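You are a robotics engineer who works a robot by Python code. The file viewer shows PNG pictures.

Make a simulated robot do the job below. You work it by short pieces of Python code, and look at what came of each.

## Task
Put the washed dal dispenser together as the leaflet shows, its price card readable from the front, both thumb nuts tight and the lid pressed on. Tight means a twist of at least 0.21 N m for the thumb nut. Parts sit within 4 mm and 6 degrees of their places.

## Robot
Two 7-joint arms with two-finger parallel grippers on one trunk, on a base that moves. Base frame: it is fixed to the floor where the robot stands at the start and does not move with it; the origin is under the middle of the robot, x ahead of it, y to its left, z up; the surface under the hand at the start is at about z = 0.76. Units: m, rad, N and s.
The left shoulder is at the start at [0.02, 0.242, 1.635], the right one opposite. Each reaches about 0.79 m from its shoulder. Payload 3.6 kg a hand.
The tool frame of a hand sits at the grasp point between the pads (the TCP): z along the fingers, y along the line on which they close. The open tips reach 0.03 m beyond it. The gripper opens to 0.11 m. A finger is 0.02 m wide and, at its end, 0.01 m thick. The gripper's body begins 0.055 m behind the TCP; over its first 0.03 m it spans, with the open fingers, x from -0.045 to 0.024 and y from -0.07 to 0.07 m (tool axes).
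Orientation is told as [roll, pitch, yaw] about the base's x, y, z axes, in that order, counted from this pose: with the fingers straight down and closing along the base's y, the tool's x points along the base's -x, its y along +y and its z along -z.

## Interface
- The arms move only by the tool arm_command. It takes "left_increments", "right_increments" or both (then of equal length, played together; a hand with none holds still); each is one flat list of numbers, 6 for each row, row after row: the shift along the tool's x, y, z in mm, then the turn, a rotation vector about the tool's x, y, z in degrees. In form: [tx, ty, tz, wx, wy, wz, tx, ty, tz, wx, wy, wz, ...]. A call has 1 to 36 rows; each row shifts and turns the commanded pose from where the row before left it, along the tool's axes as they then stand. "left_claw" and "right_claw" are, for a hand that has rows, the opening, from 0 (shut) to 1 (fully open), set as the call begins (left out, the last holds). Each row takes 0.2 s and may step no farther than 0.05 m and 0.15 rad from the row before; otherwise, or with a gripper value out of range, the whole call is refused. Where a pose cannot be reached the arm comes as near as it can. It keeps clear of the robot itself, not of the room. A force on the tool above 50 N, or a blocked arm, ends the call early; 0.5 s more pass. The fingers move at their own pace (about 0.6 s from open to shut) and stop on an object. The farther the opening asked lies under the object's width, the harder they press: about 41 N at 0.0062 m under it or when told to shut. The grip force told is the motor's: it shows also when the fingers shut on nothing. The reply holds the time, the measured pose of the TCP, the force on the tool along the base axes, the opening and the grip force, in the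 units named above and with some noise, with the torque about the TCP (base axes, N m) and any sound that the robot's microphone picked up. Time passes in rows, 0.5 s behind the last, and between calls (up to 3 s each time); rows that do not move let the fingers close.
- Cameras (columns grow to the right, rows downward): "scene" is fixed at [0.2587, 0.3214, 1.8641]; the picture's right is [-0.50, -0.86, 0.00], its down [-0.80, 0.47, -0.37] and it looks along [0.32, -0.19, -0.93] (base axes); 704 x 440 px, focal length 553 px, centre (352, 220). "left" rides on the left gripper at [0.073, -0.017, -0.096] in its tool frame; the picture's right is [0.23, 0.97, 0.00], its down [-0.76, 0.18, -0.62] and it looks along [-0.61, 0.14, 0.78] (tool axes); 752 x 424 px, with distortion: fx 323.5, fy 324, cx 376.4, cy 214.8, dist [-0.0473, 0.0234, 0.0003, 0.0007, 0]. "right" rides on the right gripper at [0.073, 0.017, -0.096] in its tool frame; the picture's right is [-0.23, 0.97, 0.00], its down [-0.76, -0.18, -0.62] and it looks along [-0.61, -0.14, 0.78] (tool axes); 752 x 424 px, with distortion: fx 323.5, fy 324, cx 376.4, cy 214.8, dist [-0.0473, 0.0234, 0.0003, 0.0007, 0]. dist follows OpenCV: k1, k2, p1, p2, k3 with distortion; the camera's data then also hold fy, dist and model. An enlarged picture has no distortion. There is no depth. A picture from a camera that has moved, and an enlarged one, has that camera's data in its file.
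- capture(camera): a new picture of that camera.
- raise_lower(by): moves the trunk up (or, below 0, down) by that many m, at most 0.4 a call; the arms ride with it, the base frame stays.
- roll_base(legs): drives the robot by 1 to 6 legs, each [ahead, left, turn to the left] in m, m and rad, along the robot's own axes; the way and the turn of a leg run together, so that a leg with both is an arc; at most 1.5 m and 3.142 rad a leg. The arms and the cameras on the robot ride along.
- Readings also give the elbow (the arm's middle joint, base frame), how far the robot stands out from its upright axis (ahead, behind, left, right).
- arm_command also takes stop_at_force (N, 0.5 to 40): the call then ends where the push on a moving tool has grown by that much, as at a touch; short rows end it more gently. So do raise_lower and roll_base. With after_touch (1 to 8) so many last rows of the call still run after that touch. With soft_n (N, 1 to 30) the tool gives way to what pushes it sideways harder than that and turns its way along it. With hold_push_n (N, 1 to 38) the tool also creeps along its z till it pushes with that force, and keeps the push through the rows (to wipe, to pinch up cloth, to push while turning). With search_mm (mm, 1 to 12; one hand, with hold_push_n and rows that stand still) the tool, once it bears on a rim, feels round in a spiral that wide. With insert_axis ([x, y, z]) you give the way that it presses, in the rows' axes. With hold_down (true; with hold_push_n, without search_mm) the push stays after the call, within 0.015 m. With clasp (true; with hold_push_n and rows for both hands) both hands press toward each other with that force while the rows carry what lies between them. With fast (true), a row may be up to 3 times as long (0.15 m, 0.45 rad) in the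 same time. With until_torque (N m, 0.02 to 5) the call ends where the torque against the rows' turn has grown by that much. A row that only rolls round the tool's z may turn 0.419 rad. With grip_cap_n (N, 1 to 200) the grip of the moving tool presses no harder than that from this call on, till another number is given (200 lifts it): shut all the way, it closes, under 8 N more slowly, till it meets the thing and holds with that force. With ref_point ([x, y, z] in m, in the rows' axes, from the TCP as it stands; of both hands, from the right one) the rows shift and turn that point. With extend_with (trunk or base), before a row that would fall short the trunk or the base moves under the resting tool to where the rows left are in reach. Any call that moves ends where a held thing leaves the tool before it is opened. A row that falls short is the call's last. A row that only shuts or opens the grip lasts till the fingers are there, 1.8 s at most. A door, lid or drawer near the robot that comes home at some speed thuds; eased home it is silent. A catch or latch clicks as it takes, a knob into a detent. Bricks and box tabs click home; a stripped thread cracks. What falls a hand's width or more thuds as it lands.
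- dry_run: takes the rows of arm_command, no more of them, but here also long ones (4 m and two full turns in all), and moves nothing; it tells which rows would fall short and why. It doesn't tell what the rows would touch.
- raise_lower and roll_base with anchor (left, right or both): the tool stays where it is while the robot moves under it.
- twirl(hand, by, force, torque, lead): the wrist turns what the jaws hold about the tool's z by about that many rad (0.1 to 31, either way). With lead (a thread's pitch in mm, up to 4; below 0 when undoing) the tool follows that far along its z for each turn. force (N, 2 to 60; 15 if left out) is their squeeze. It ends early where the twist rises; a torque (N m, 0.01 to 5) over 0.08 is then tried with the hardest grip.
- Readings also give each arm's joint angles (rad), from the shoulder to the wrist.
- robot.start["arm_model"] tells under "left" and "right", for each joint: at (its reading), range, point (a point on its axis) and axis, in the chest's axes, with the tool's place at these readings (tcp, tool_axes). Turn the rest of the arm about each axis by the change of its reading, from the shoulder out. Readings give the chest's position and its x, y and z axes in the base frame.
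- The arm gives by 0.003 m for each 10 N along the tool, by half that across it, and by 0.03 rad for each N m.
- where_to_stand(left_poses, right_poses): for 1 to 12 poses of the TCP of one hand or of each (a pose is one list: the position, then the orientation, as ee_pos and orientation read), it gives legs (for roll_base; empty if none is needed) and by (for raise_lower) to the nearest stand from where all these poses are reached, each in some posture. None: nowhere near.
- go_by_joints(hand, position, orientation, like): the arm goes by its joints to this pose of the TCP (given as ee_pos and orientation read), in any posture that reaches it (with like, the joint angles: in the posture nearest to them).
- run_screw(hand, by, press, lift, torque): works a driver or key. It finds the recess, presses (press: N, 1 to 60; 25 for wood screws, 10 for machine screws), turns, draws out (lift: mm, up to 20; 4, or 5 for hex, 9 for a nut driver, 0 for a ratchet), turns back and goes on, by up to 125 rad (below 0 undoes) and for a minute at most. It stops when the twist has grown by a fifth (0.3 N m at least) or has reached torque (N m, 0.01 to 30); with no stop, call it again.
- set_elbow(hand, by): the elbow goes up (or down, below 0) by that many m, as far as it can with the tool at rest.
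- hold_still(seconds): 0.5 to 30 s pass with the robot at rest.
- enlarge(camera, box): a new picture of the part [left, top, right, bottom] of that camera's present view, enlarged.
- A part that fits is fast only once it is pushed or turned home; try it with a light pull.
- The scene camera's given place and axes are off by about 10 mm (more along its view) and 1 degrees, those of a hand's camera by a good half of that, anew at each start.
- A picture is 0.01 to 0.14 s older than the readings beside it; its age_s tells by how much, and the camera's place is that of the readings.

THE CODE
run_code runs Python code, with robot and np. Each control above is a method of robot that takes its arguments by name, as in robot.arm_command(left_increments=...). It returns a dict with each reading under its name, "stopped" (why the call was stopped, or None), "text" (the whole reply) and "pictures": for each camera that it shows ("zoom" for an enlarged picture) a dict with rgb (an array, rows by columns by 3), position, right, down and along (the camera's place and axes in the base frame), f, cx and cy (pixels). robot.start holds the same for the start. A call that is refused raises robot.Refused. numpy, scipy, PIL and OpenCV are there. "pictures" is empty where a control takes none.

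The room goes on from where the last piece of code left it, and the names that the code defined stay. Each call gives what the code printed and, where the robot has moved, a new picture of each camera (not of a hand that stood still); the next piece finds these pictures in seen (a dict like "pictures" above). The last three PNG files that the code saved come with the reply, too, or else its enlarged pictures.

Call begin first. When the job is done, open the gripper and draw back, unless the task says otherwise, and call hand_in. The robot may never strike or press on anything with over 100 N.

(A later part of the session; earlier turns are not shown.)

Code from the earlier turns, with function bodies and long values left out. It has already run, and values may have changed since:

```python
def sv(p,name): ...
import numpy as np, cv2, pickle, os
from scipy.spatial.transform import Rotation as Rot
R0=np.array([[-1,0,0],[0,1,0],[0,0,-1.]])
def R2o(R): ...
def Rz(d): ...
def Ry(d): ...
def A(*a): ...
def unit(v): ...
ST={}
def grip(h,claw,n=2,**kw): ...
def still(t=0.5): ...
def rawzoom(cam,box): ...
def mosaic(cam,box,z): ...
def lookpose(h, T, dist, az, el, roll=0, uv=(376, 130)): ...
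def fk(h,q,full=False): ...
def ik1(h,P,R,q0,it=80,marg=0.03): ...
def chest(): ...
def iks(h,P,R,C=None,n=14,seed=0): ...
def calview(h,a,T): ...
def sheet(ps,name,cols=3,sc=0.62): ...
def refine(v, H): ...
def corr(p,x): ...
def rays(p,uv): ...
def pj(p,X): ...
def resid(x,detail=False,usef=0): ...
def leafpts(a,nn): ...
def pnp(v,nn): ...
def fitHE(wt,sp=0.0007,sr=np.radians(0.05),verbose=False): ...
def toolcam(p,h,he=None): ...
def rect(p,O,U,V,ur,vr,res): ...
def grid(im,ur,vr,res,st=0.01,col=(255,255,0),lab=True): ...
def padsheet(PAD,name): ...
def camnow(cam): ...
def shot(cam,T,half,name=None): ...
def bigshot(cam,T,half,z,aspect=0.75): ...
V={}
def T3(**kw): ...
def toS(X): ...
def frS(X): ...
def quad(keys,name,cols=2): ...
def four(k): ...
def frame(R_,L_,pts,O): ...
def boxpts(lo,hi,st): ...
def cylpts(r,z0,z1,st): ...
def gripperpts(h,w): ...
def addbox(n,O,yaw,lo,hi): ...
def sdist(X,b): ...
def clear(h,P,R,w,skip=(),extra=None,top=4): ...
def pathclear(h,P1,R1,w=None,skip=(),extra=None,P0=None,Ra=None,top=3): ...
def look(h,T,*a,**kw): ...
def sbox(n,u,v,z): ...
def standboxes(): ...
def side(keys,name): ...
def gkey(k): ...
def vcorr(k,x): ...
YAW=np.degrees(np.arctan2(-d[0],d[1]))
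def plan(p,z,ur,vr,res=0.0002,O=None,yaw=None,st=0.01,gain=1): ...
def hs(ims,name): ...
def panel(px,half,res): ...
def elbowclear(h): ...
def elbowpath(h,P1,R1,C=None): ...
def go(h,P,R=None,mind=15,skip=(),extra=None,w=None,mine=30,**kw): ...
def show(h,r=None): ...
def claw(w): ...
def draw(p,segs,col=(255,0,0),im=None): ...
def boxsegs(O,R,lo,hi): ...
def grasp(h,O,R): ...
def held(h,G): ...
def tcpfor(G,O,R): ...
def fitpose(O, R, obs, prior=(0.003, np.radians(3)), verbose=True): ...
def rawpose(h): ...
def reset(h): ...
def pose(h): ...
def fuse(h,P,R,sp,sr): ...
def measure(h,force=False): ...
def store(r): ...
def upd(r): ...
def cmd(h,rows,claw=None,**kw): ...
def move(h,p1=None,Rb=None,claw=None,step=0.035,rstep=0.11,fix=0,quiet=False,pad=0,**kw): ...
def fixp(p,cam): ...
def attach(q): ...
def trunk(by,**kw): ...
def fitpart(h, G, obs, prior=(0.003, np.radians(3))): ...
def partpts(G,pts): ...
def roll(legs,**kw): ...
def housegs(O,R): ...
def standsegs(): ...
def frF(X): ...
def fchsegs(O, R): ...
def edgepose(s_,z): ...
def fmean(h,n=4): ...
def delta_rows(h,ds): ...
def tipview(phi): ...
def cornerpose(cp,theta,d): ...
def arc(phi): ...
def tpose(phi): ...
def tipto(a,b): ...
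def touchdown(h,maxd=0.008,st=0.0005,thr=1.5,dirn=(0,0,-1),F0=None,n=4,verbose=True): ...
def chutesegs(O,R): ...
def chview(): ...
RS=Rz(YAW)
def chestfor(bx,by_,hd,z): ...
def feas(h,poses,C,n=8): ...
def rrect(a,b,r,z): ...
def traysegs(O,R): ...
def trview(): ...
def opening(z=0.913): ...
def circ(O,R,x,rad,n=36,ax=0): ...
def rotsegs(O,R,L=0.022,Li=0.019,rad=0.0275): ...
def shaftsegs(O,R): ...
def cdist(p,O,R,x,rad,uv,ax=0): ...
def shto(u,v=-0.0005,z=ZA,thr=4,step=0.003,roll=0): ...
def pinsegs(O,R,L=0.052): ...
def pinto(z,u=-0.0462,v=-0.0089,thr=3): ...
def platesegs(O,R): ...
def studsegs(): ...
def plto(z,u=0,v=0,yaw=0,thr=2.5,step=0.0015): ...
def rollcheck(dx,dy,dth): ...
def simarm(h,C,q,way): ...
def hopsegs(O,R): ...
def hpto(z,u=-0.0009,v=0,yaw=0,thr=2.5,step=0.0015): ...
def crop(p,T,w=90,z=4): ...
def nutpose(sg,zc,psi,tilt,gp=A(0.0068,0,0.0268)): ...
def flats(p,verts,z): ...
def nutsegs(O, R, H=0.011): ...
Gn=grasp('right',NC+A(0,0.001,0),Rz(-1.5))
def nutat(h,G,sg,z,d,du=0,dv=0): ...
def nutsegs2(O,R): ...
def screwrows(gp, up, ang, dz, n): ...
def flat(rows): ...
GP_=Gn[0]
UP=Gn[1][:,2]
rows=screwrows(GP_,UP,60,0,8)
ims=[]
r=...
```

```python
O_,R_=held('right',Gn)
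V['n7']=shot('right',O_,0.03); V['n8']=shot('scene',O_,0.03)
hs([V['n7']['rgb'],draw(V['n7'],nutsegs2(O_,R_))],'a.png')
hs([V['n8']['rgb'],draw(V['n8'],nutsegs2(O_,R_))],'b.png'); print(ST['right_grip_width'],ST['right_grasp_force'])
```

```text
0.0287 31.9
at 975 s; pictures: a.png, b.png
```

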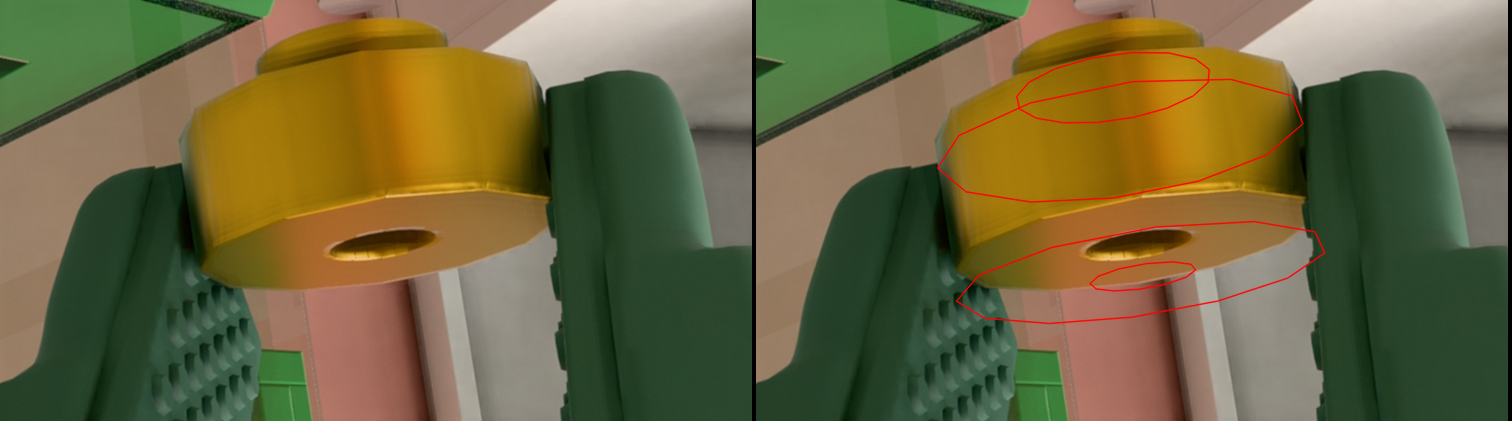

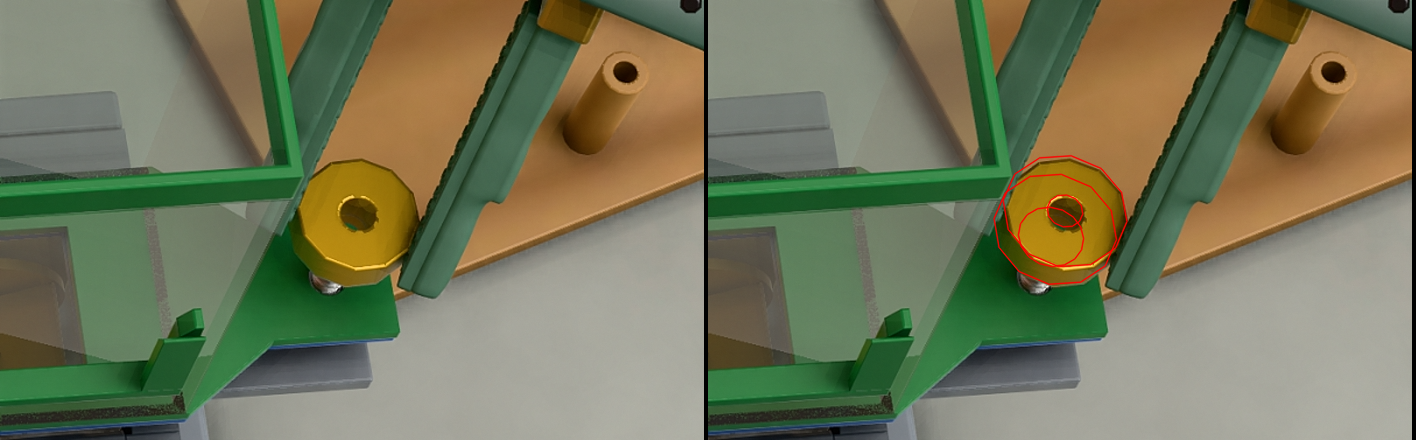

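```python
Gn=(Gn[0]-UP*0.0027,Gn[1]); GP_=Gn[0]
r=cmd('right',delta_rows('right',[RS@A(0.0011,-0.0014,-0.002)])+[[0]*6]*3)
F0r=np.array(r['right_mean force'])
d,F=touchdown('right',maxd=0.009,st=0.001,thr=1.5,F0=F0r,n=3)
O_,R_=held('right',Gn); print(toS(O_))
V['n7']=shot('right',O_+A(0,0,-0.008),0.035); V['n8']=shot('scene',O_,0.03)
hs([draw(V[k],nutsegs2(O_,R_)) for k in ('n7','n8')],'a.png')
```

```text
1.0:[-0.2 -0.3  0.4] 2.0:[-0.1 -0.2  0. ] 3.0:[-0.7  0.   1. ] 4.0:[-1.7 -0.5  3.8]
right p [ 0.4761 -0.0702  0.9919] S [ 12.  -91.2 991.9] o [ -0.23 -45.32 123.19] F [-2.6, 0.1, 3.0] T [0.01, 0.15, -0.01] w 0.0287 gf 32.4 stop None
[ 0.0007 -0.0848  0.9687]
at 980 s; pictures: scene, right, a.png
```

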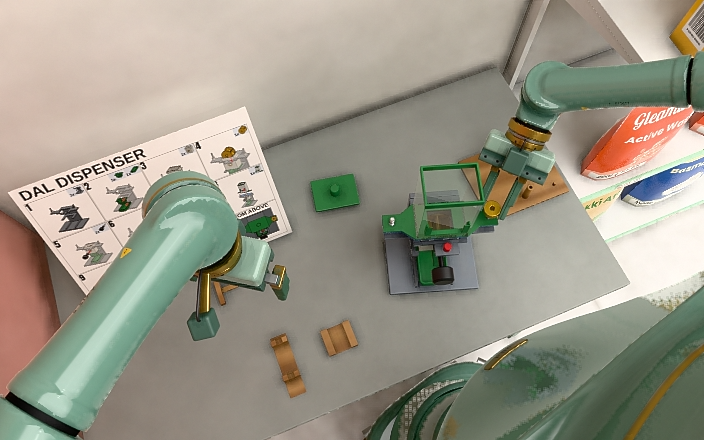

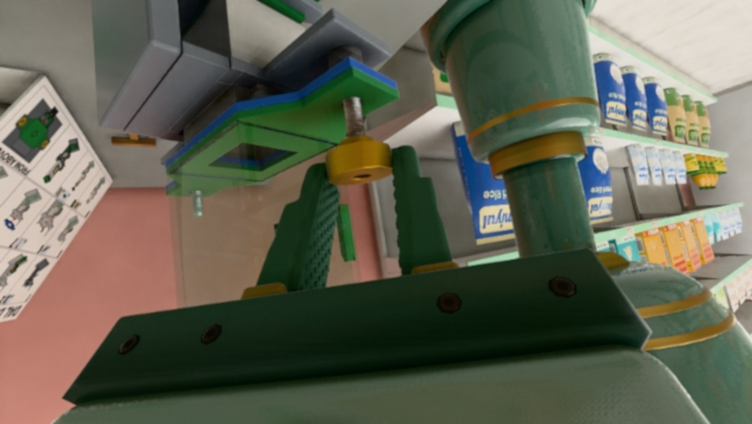

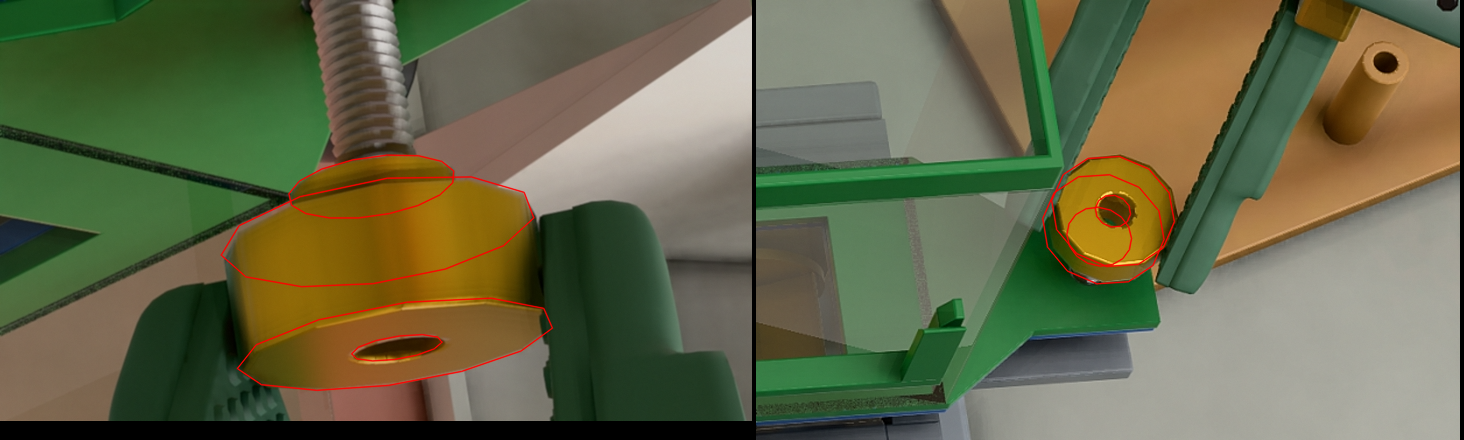

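```python
ap=Rz(YAW+150)@A(1,0,0); sd=Rz(YAW+240)@A(1,0,0); B_=np.c_[ap,sd,A(0,0,1)]
def probe(ds):
    for d_ in ds:
        r=cmd('right',delta_rows('right',[B_@np.array(d_)/1000])+[[0]*6]*3)
        print(d_,'F',((np.array(r['right_mean force'])-F0r)@B_).round(1),(toS(held('right',Gn)[0])*1000).round(1))
probe([(0,0,0.4),(0.6,0,0),(0.6,0,0),(0.6,0,0),(-1.2,0,0),(-0.6,0,0),(-0.6,0,0),(-0.6,0,0),(-0.6,0,0)])
O_,R_=held('right',Gn)
V['n7']=shot('right',O_+A(0,0,-0.008),0.035); V['n8']=shot('scene',O_,0.03)
hs([draw(V[k],nutsegs2(O_,R_)) for k in ('n7','n8')],'a.png')
```

```text
(0, 0, 0.4) F [0.8 1.2 1.9] [  0.8 -85.1 969.4]
(0.6, 0, 0) F [0.9 1.4 2.1] [  0.3 -84.8 969.4]
(0.6, 0, 0) F [0.6 1.7 1.7] [ -0.2 -84.5 969.4]
(0.6, 0, 0) F [-0.2  0.2  0.2] [ -0.8 -84.5 969.3]
(-1.2, 0, 0) F [0.1 0.1 0.2] [  0.3 -84.9 969.3]
(-0.6, 0, 0) F [2.1 1.3 0.7] [  0.9 -85.  969.2]
(-0.6, 0, 0) F [ 2.6  1.7 -0.3] [  1.3 -85.3 969.1]
(-0.6, 0, 0) F [ 2.9  1.9 -0.5] [  1.8 -85.6 969.1]
(-0.6, 0, 0) F [ 4.2  1.  -1. ] [  2.3 -85.9 969.1]
at 988 s; pictures: scene, a.png
```

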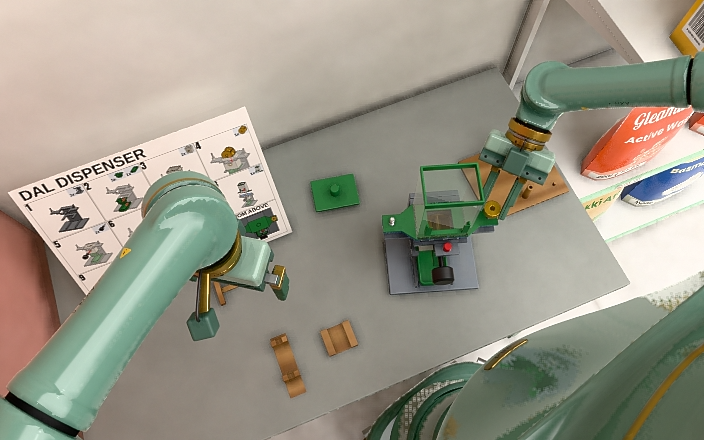

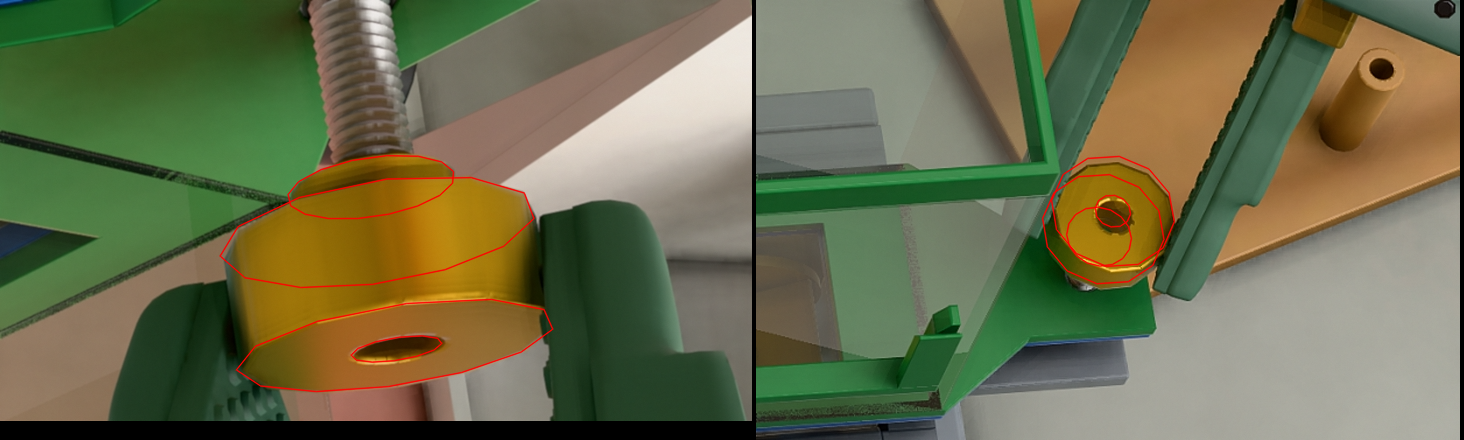

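```python
probe([(3.3,0.3,0)])
d,F=touchdown('right',maxd=0.012,st=0.0007,thr=1.8,F0=F0r,n=3)
O_,R_=held('right',Gn); print(toS(O_))
V['n7']=shot('right',O_+A(0,0,-0.008),0.035); V['n8']=shot('scene',O_,0.03)
hs([draw(V[k],nutsegs2(O_,R_)) for k in ('n7','n8')],'a.png')
```

```text
(3.3, 0.3, 0) F [-0.2  0.2 -0.1] [ -0.7 -84.9 969.2]
0.7:[-0.2 -0.4 -0. ] 1.4:[-0.4  0.1  0.1] 2.1:[-0.1 -0.7  0.4] 2.8:[ 0.  -0.5 -0. ] 3.5:[ 0.  -0.8  0.2] 4.2:[ 0.  -0.5  0. ] 4.9:[ 0.5 -0.7  0.3] 5.6:[-0.2 -0.6  0.3] 6.3:[ 0.6 -0.9  0.2] 7.0:[-0.1 -0.7  0.1] 7.7:[ 0.4 -0.6  0.4] 8.4:[ 0.4 -1.1  0.5] 9.1:[ 1.  -1.   0.6] 9.8:[ 0.2 -0.9  0.2] 10.5:[ 0.  -0.5  0.1] 11.2:[ 0.8 -1.   0.2] 11.9:[ 1.1 -1.2  1. ] 12.6:[ 0.  -0.6  0.2]
right p [ 0.4747 -0.0697  0.9795] S [ 10.4 -91.4 979.5] o [ -0.4  -45.03 123.13] F [0.2, -0.8, -0.4] T [-0.04, 0.02, -0.01] w 0.028 gf 31.5 stop None
[-0.0007 -0.085   0.9563]
at 1005 s; pictures: scene, right, a.png
```

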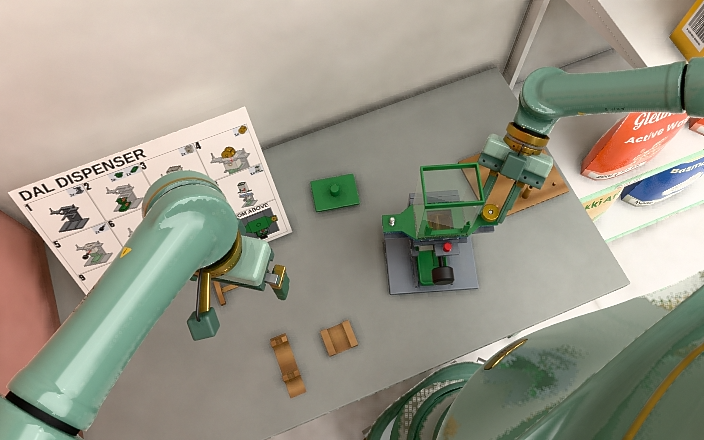

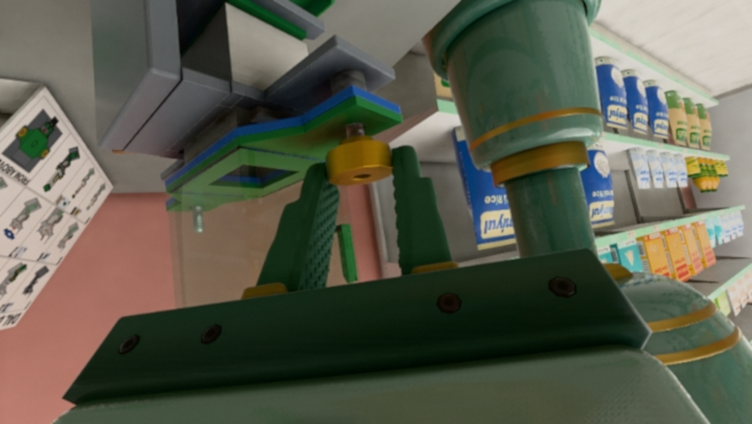

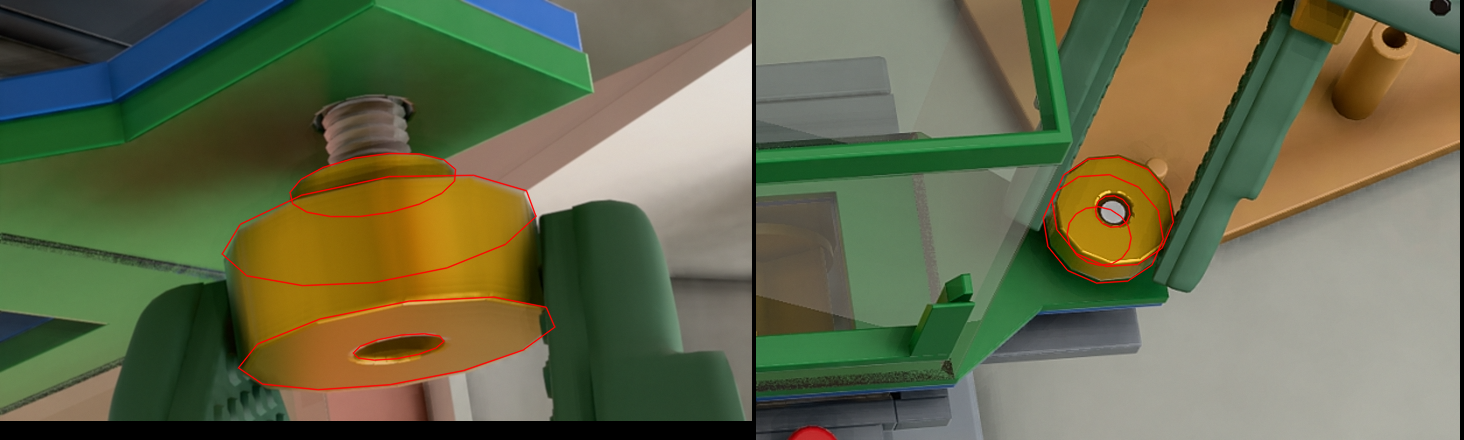

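```python
d,F=touchdown('right',maxd=0.009,st=0.0005,thr=2.0,F0=F0r,n=3)
O_,R_=held('right',Gn); print(toS(O_))
V['n7']=shot('right',O_+A(0,0,-0.008),0.035); V['n8']=shot('scene',O_,0.03)
hs([draw(V[k],nutsegs2(O_,R_)) for k in ('n7','n8')],'a.png')
```

```text
0.5:[ 1.  -1.3  0.3] 1.0:[ 1.3 -1.2  2.2]
right p [ 0.4745 -0.0697  0.9786] S [ 10.3 -91.4 978.6] o [ -0.29 -45.03 123.07] F [1.8, -1.3, 2.6] T [0.0, -0.01, -0.03] w 0.0281 gf 25.2 stop None
[-0.0008 -0.0851  0.9553]
at 1007 s; pictures: scene, a.png
```

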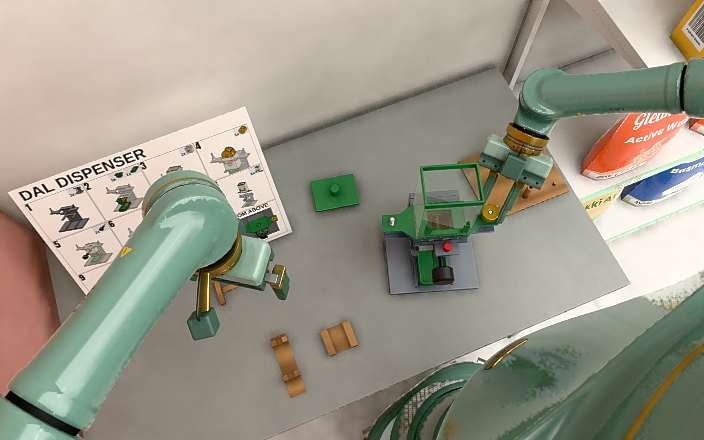

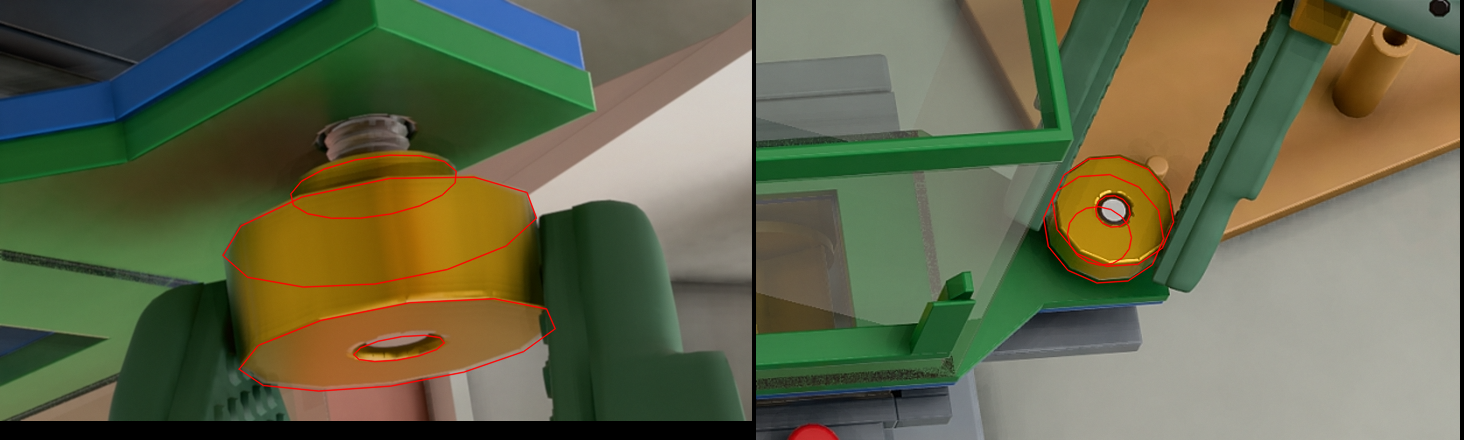

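```python
def wrench(h,G,F0,r):
    F=np.array(r[h+'_mean force'])-F0; T=np.array(r[h+'_torque']); P,R=pose(h); O=P+R@G[0]
    return F,(T+np.cross(P-O,F))
for k in range(4):
    r=cmd('right',screwrows(GP_,UP,-30,-0.0001,4)+[[0]*6]*3,until_torque=0.2)
    F,T=wrench('right',Gn,F0r,r)
    print((toS(held('right',Gn)[0])*1000).round(1),'F',(F@RS).round(1),'T',(T@RS).round(2),r['right_grasp_force'],r['stopped'],[l for l in r['text'].split('\n') if 'sound' in l or 'heard' in l])
    if r['stopped']: break
O_,R_=held('right',Gn)
V['n7']=shot('right',O_+A(0,0,-0.008),0.035); V['n8']=shot('scene',O_,0.03)
hs([draw(V[k],nutsegs2(O_,R_)) for k in ('n7','n8')],'a.png')
```

```text
[ -0.8 -85.  955.2] F [-0.4  0.5  2.3] T [-0.   -0.01  0.05] 23.4 None []
[ -0.5 -84.6 954.9] F [-1.3  0.5  1.9] T [ 0.   -0.1  -0.02] 24.4 None []
[ -0.2 -84.6 954.6] F [2.6 1.4 2.6] T [-0.06 -0.12  0.04] 23.5 None []
[  0.6 -85.1 954.8] F [5.1 0.6 3.9] T [-0.03 -0.06  0.05] 24.2 None []
at 1013 s; pictures: scene, right, a.png
```

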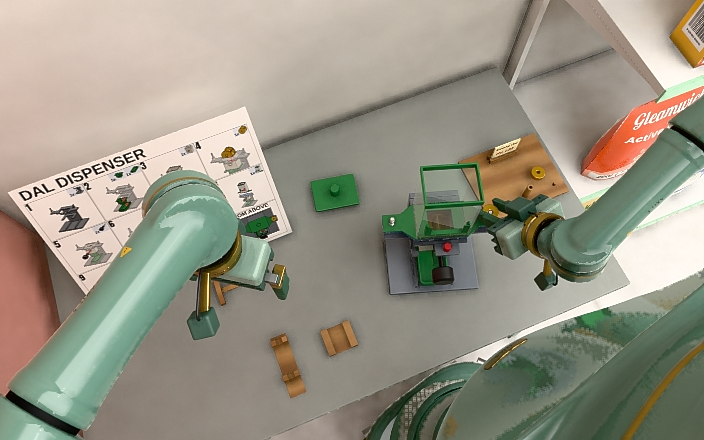

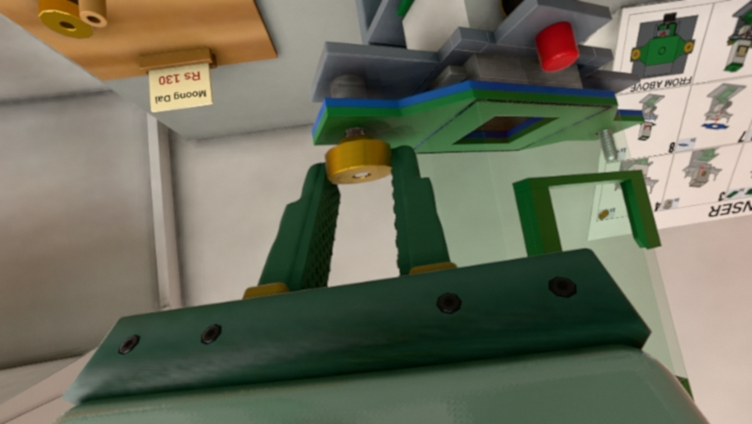

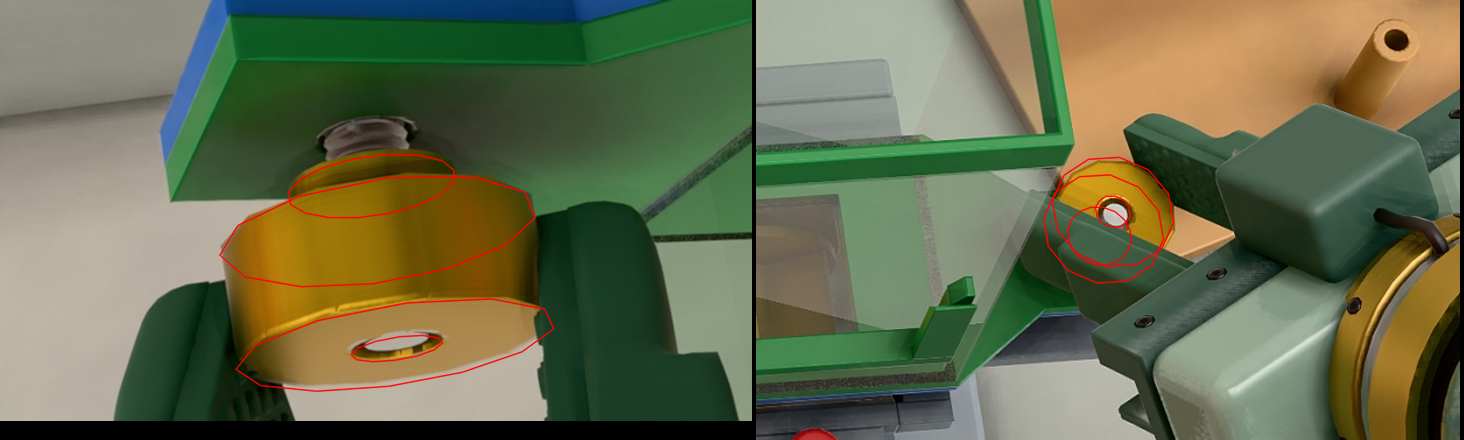

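```python
UP=unit(Ry(-45)@R0).T@A(0,0,1) if False else (Ry(-45)@R0).T@A(0,0,1)
GPN=A(0.005,0,0.0245); GN=(GPN,(Ry(-45)@R0).T)
STUD={-1:frS(A(0.0002,-0.0856,0)),1:frS(A(0.0002,0.0856,0))}
def arcrows(h,sg,d1,z1,n=None,off=A(0,0,0)):
    # from the present pose to the pose with the grip point on the stud at height z1 and heading offset d1
    P,R=pose(h); O0=P+R@GPN; O1=STUD[sg]+A(0,0,z1)+off; R1=Rz(YAW-sg*90+d1)@Ry(-45)@R0
    rv=Rot.from_matrix(R1@R.T).as_rotvec()
    if n is None: n=max(int(np.ceil(np.linalg.norm(rv)/0.142)),1)
    rows=[]; Pp,Rp_=P,R
    for k in range(1,n+1):
        t=k/n; Rk=Rot.from_rotvec(rv*t).as_matrix()@R; Pk=O0+(O1-O0)*t-Rk@GPN
        rows.append(list(Rp_.T@(Pk-Pp)*1000)+list(np.degrees(Rot.from_matrix(Rp_.T@Rk).as_rotvec()))); Pp,Rp_=Pk,Rk
    return rows
def note_(r): return [l for l in r['text'].split('\n') if ('sound' in l or 'heard' in l or 'short' in l or 'leant' in l)]
def cycle(h,sg,z,dz=-0.00042,d0=60,d1=-60,w=0.0255,tq=0.15,pics=None):
    r=cmd(h,[[0]*6]*2,claw(0.038))
    if pics is not None: pics.append(fixp(rawzoom(h,[300,105,440,184] if h=='right' else [312,105,452,184]),h))
    r=cmd(h,arcrows(h,sg,d0,z)+[[0]*6]*3); assert not r['stopped'],r['stopped']
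    ec=elbowclear(h); assert ec[0]>25,ec
    Fa=np.array(r[h+'_mean force'])
    r=cmd(h,[[0]*6]*4,claw(w)); F1,T1=wrench(h,GN,Fa,r)
    r=cmd(h,arcrows(h,sg,d1,z+dz)+[[0]*6]*3,until_torque=tq)
    if h+'_mean force' not in r: r2=cmd(h,[[0]*6]*3)
    else: r2=r
    F2,T2=wrench(h,GN,Fa,r2); P,R=pose(h)
    print('z %.1f'%(z*1000),'grip F',(F1@RS).round(1),'end F',(F2@RS).round(1),'Tz %.2f'%T2[2],'d %.0f'%((np.degrees(R2o(R)[2])-(YAW-sg*90)+180)%360-180),'w',r2[h+'_grip_width'],r2[h+'_grasp_force'],ec,r['stopped'],note_(r))
    return r,F2,T2
pics=[]; z=0.9545
for k in range(3):
    r,F,T=cycle('right',-1,z,pics=pics); z-=0.00042
    if r['stopped']: break
pics.append(fixp(rawzoom('right',[300,105,440,184]),'right'))
import cv2
hs([p['rgb'][:,120:560] for p in pics],'a.png')
```

```text
z 954.5 grip F [ 1.4  2.  -0.2] end F [ 3.8  3.  -0.3] Tz 0.06 d -59 w 0.029 19.8 (61, 'shelf') None []
   (right pose reset: off by [-1.9 -2.5  3.9] [ 0.2   0.08 -0.08] )
z 954.1 grip F [ 1.7  3.  -0.3] end F [ 1.4 -2.6 10. ] Tz -0.01 d -60 w 0.0274 14.2 (60, 'shelf') None []
   (right pose reset: off by [ 0.   0.7 -4.6] [0.34 0.7  0.25] )
z 953.7 grip F [-0.5  1.4 -0.2] end F [-0.4  1.1 -9.4] Tz -0.02 d -60 w 0.0289 19.3 (65, 'shelf') None []
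at 1043 s; pictures: scene, right, a.png
```

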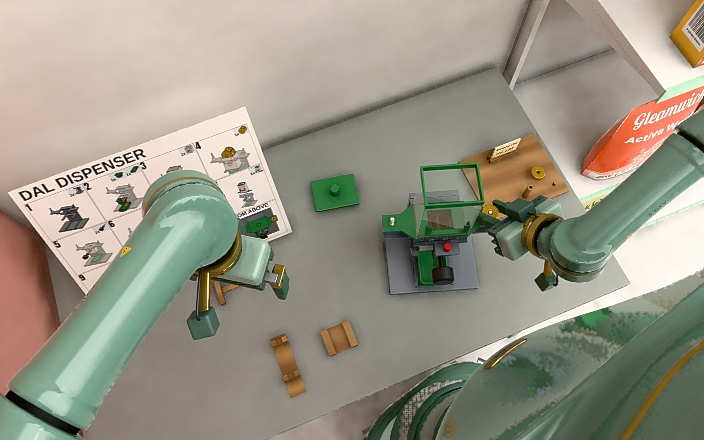

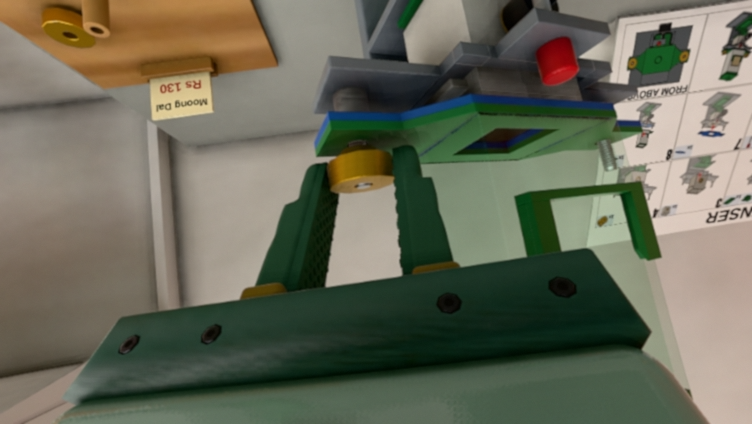

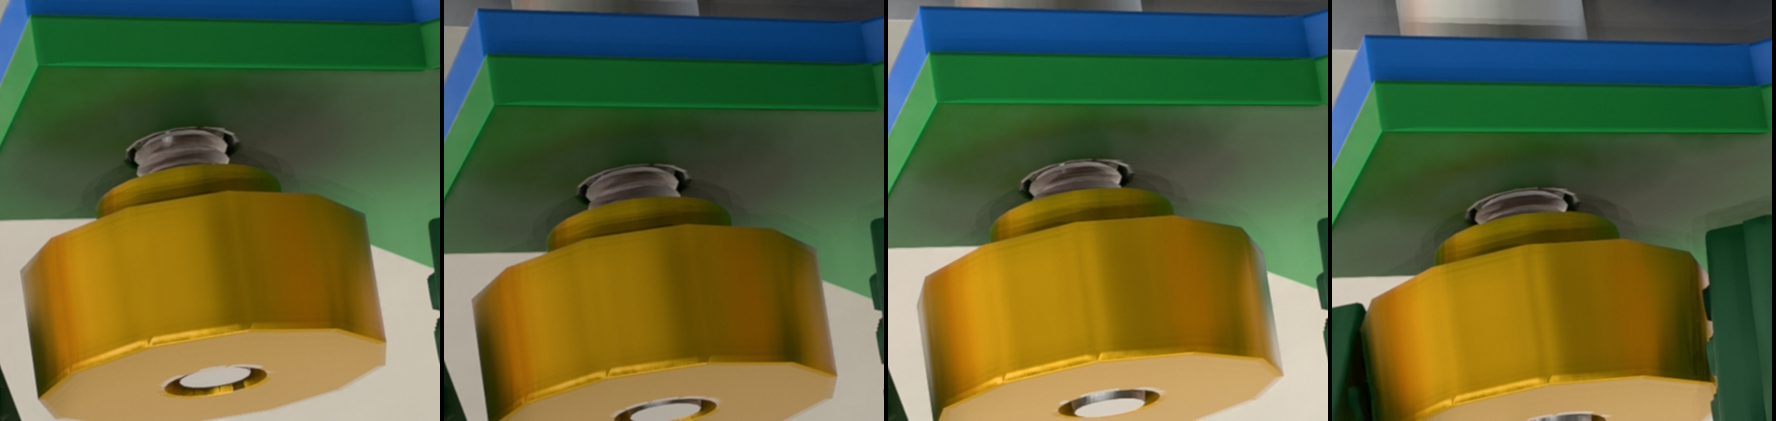

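```python
def nuterr(h,sg,z):
    P,R=pose(h); return STUD[sg]+A(0,0,z)-(P+R@GPN)
def cycle(h,sg,z,ang=120,d0=60,w=0.0255,tq=0.15,pics=None,corr=A(0,0,0)):
    r=cmd(h,[[0]*6]*3,claw(0.038)); reset(h)
    if pics is not None: pics.append(fixp(rawzoom(h,[300,105,440,184] if h=='right' else [312,105,452,184]),h))
    r=cmd(h,arcrows(h,sg,d0,z)+[[0]*6]*3); assert not r['stopped'],r['stopped']
    n1=note_(r); es=[]
    for i in range(2):
        e=nuterr(h,sg,z); es.append((e@RS*1000).round(1))
        if np.linalg.norm(e)<0.0012: break
        r=cmd(h,arcrows(h,sg,d0,z,n=1)+[[0]*6]*3)
    ec=elbowclear(h); assert ec[0]>25,ec
    Fa=np.array(r[h+'_mean force'])
    r=cmd(h,[[0]*6]*4,claw(w)); F1,T1=wrench(h,GN,Fa,r)
    n=int(np.ceil(ang/8.2)); P,R=pose(h)
    rows=screwrows(GPN,UP,-ang,-0.00125*ang/360,n)
    for k in range(n):
        Rk=Rz(-ang*k/n)@R; rows[k]=list(np.array(rows[k][:3])+Rk.T@corr*1000/n)+rows[k][3:]
    r=cmd(h,rows+[[0]*6]*3,until_torque=tq)
    r2=r if h+'_mean force' in r else cmd(h,[[0]*6]*3)
    F2,T2=wrench(h,GN,Fa,r2); P,R=pose(h)
    print('z %.1f'%(z*1000),'err',es,'grip F',(F1@RS).round(1),'end F',(F2@RS).round(1),'Tz %.2f'%T2[2],'d %.0f'%((np.degrees(R2o(R)[2])-(YAW-sg*90)+180)%360-180),'w',r2[h+'_grip_width'],r2[h+'_grasp_force'],ec[0],r['stopped'],n1+note_(r))
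    return r,F2,T2
pics=[]; z=0.9535
for k in range(3):
    r,F,T=cycle('right',-1,z,pics=pics); z-=0.00042
    if r['stopped'] or np.linalg.norm(F)>8: break
pics.append(fixp(rawzoom('right',[300,105,440,184]),'right'))
hs([p['rgb'][:,120:560] for p in pics],'a.png')
```

```text
z 953.5 err [array([ 0.7,  1. , -1.9]), array([-0.2,  0.2, -0.2])] grip F [-0.8 -0.7  0.3] end F [-3.1 -1.7  0.4] Tz 0.02 d -60 w 0.0289 23.7 57 None []
z 953.1 err [array([0.3, 0.6, 1.2]), array([ 0.1,  0.1, -0.2])] grip F [1.  0.2 1. ] end F [1.  0.2 1. ] Tz 0.00 d -60 w 0.0276 12.0 60 None []
z 952.7 err [array([ 0.4, -0.9, -0. ])] grip F [-0.1 -0.7  0.9] end F [-0.4 -1.1 -0.3] Tz -0.07 d -60 w 0.029 23.6 61 None []
at 1077 s; pictures: scene, a.png
```

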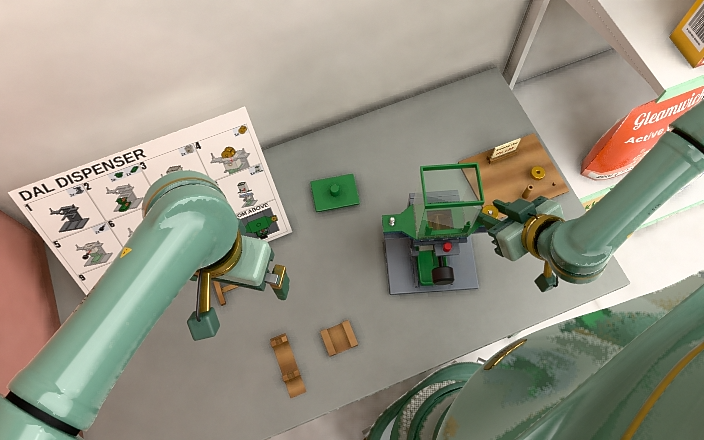

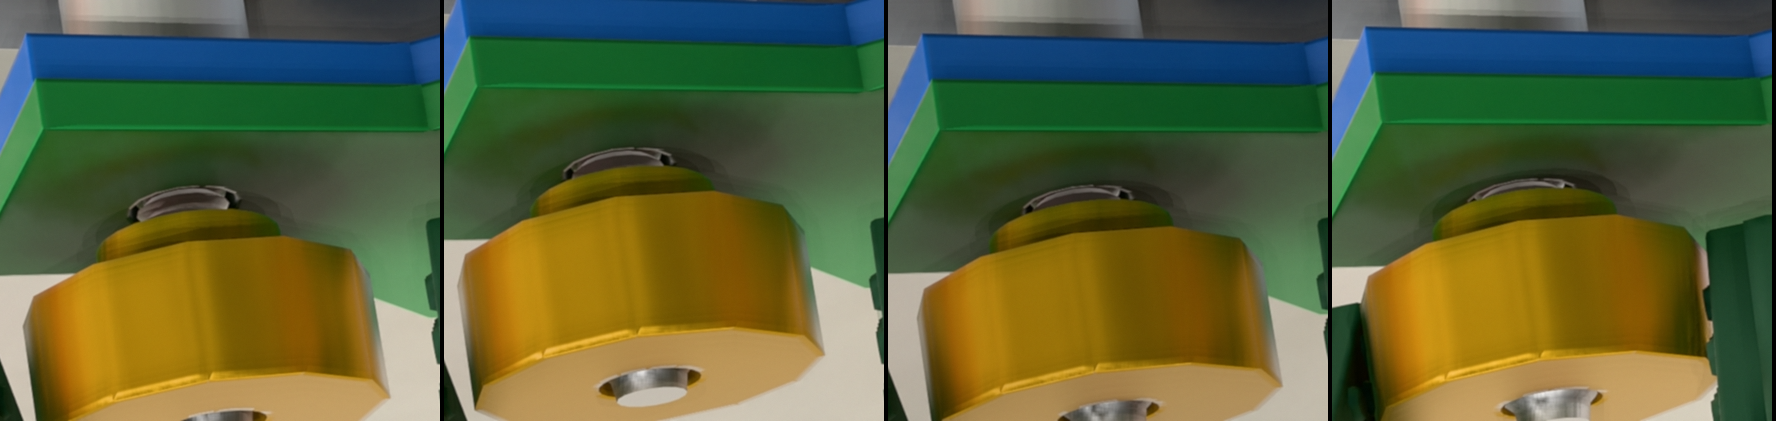

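```python
pics=[]
for k in range(6):
    r,F,T=cycle('right',-1,z,pics=pics,tq=0.14); z-=0.00042
    if r['stopped'] or np.linalg.norm(F)>8: break
pics.append(fixp(rawzoom('right',[300,105,440,184]),'right'))
hs([p['rgb'][:,120:560] for p in pics[-4:]],'a.png')
```

```text
z 952.2 err [array([-0.1,  0.1, -0.3])] grip F [1.4 1.6 0.1] end F [-0.4  0.1  1.4] Tz 0.01 d -60 w 0.0287 19.0 63 None []
z 951.8 err [array([0.6, 1.4, 0.3]), array([ 0.6, -1.1,  0.2])] grip F [-0.3  0.  -0.2] end F [-0.8 -1.  -0.4] Tz -0.05 d -60 w 0.0273 13.9 63 None []
z 951.4 err [array([-0.3, -1.5, -0. ]), array([-0.3,  0.7,  0.4])] grip F [-0.2  1.2 -0. ] end F [-1.8  0.6  0.6] Tz 0.02 d -60 w 0.0291 19.8 63 None []
z 951.0 err [array([ 0.7,  0.4, -1.8]), array([0.6, 0. , 0.6])] grip F [ 0.9 -0.2  0.5] end F [ 4.2 -1.   0.9] Tz 0.04 d -60 w 0.0273 11.2 64 None []
z 950.6 err [array([ 1.9, -0.5, -0.3]), array([0.1, 0.9, 0.4])] grip F [2.  2.1 0. ] end F [ 0.5  0.5 -0.2] Tz 0.12 d -60 w 0.0286 19.6 67 None []
z 950.1 err [array([-0. ,  1.2, -0.9]), array([-0.5,  0.7,  0.6])] grip F [-0.8 -0.5  0.1] end F [-1.  -1.   0.6] Tz 0.03 d -59 w 0.0277 15.8 66 stopped in row 16 (right hand): the torque grew by the amount asked; the commanded pose is now the measured one []
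at 1143 s; pictures: scene, right, a.png
```

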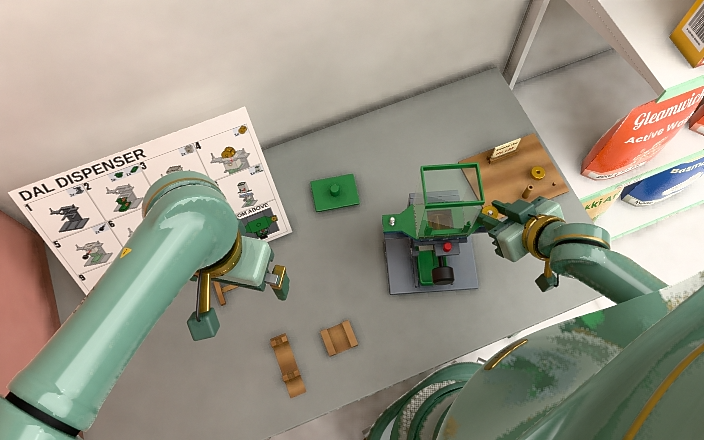

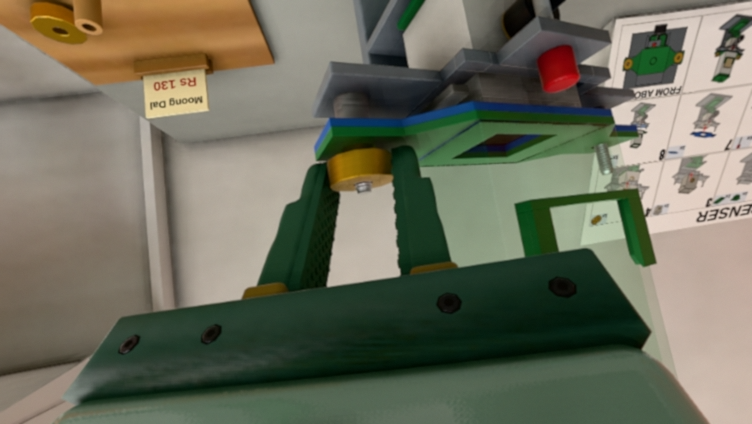

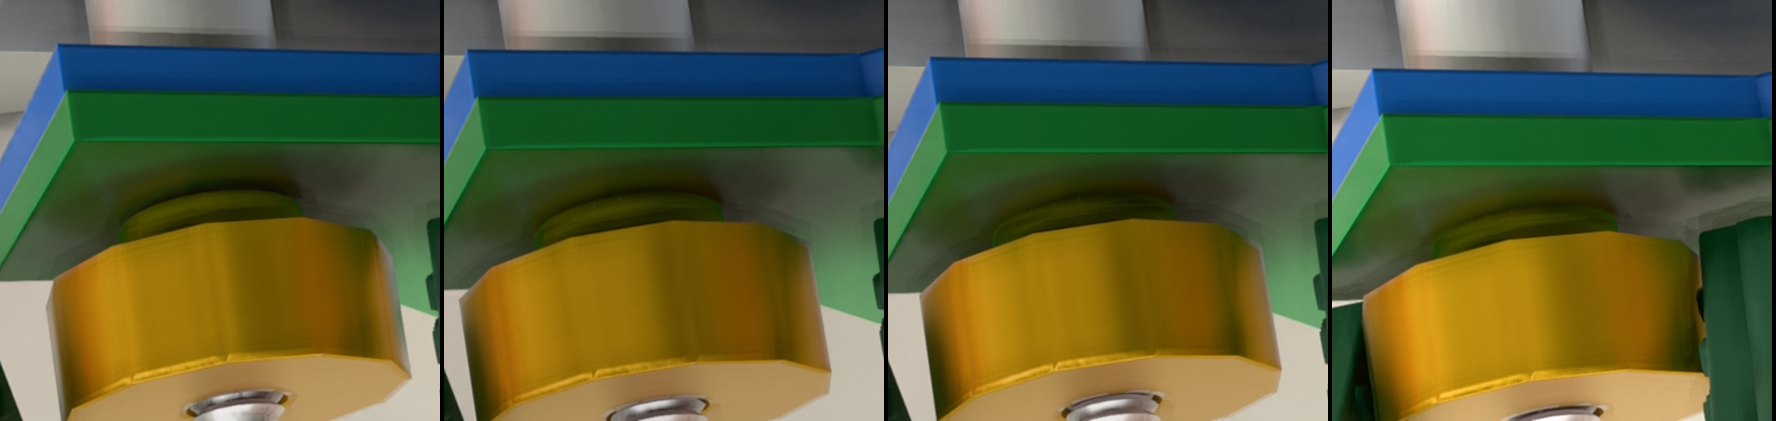

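```python
h='right'; sg=-1; z=0.9502
r=cmd(h,[[0]*6]*3,claw(0.038)); reset(h)
r=cmd(h,arcrows(h,sg,45,z)+[[0]*6]*3); print(r['stopped'],nuterr(h,sg,z)@RS*1000,ST['right_elbow'],elbowclear(h))
r=cmd(h,arcrows(h,sg,45,z,n=1)+[[0]*6]*3); print(nuterr(h,sg,z)@RS*1000)
V['n9']=shot('scene',STUD[sg]+A(0,0,0.955),0.02); V['n10']=shot(h,STUD[sg]+A(0,0,0.95),0.03)
sv(V['n10'],'b.png')
def crop2(p,T,w=90,z=4):
    uv=pj(p,T[None])[0].astype(int); x0,y0=max(uv[0]-w,0),max(uv[1]-w,0); im=p['rgb'][y0:uv[1]+w,x0:uv[0]+w]
    q=dict(p); q['rgb']=cv2.resize(im,None,fx=z,fy=z,interpolation=cv2.INTER_CUBIC); q['f']=p['f']*z
    if 'fy' in q: q['fy']=p['fy']*z
    q['cx']=(p['cx']-x0+0.5)*z-0.5; q['cy']=(p['cy']-y0+0.5)*z-0.5
    return q
V['n9c']=crop2(V['n9'],STUD[sg]+A(0,0,0.955),80,4); sv(V['n9c'],'a.png')
```

```text
None [-1.1866  1.9221 -1.0978] [0.314, -0.3187, 1.2813] (58, 'shelf')
[0.4299 0.0046 0.4644]
at 1149 s; pictures: scene, right, b.png, a.png
```

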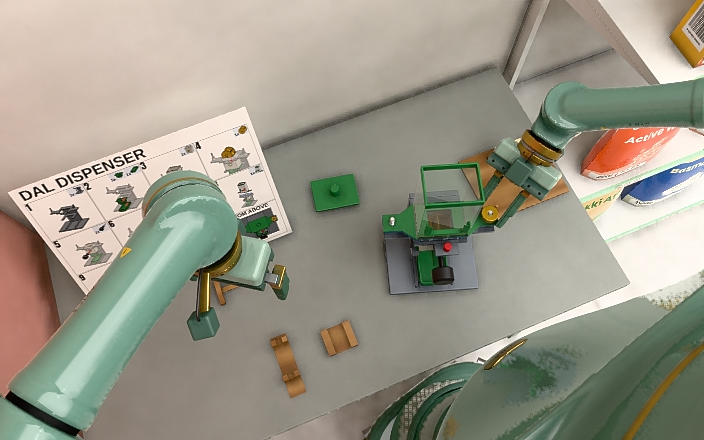

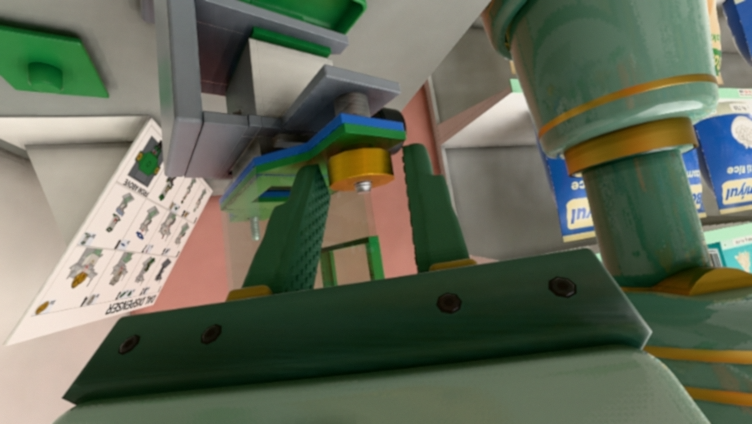

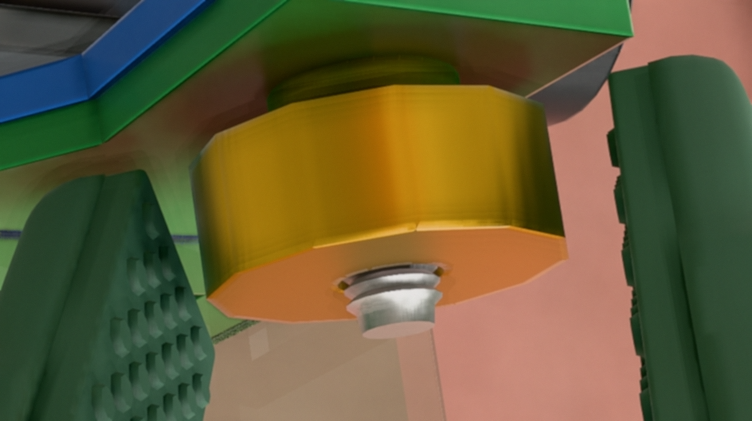

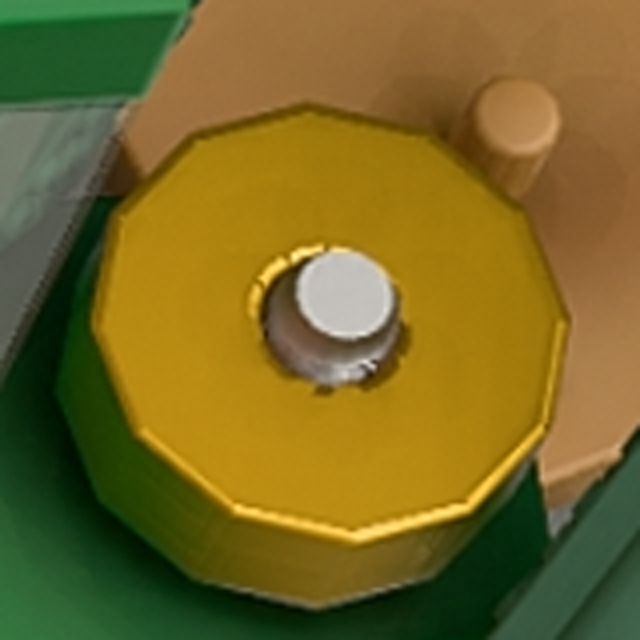

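```python
c,rad,m=flats(V['n9c'],[(309,102),(428,130),(524,210),(570,322),(549,432),(472,512),(358,543),(234,515),(135,435),(92,324),(112,212),(195,133)],0.9555)
print(toS(c),rad,m)
dd=(m+15-(YAW+90))%30+30; print('d',dd)
r=cmd(h,arcrows(h,sg,dd,z,n=2)+[[0]*6]*4)
def meanw(h,G,F0,T0=np.zeros(3),n=5):
    Fs=[];Ts=[]
    for i in range(n):
        r=cmd(h,[[0]*6]*2); F=np.array(r[h+'_force'])-F0; P,R=pose(h); O=P+R@G[0]
        Fm=np.array(r[h+'_mean force'])-F0
        Fs.append(Fm); Ts.append(np.array(r[h+'_torque'])-T0+np.cross(P-O,Fm))
    return np.mean(Fs,0),np.mean(Ts,0)
Fa=fmean(h,5); _,Ta=meanw(h,GN,Fa); print(Ta)
r=grip(h,claw(0.021),4)
F,T=meanw(h,GN,Fa,Ta,3); print((F@RS).round(1),T.round(3))
tot=0
for k in range(8):
    r=cmd(h,screwrows(GPN,UP,-5,-0.00002,2)); tot+=5
    F,T=meanw(h,GN,Fa,Ta,3); print(tot,(F@RS).round(1),'Tz %.3f'%T[2],ST['right_grip_width'],ST['right_grasp_force'],note_(r))
    if T[2]>0.27: break
```

```text
[-0.     -0.0858  0.9555] 0.014881657531879302 -0.5779150366606091
d 41.36860491673157
[-0.0153  0.0072  0.0157]
right p [ 0.4715 -0.0729  0.9706] S [  9.1 -95.7 970.6] o [  0.06 -44.69 104.45] F [-1.7, 0.2, 0.4] T [0.03, -0.06, 0.02] w 0.0277 gf 40.5 stop None
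   > right_mean force: [-0.69, -0.01, -0.15]
[-1.  -1.2  0.1] [ 0.045 -0.091 -0.034]
5 [-1.4 -0.5  1.4] Tz -0.049 0.0272 37.7 []
10 [-2.3 -1.7  0.2] Tz 0.082 0.027 37.2 []
15 [-0.6 -0.9  0.1] Tz 0.102 0.027 36.7 []
20 [-0.8 -0.7  0.1] Tz 0.130 0.027 36.6 []
25 [-2.  -3.1 -0. ] Tz 0.118 0.027 37.2 []
30 [-2.6 -2.8  0.1] Tz 0.141 0.027 36.9 []
35 [ 0.6 -1.   0.6] Tz 0.118 0.027 36.5 []
40 [-0.5 -0.9  0.4] Tz 0.116 0.027 36.7 []
at 1174 s; pictures: scene, right
```

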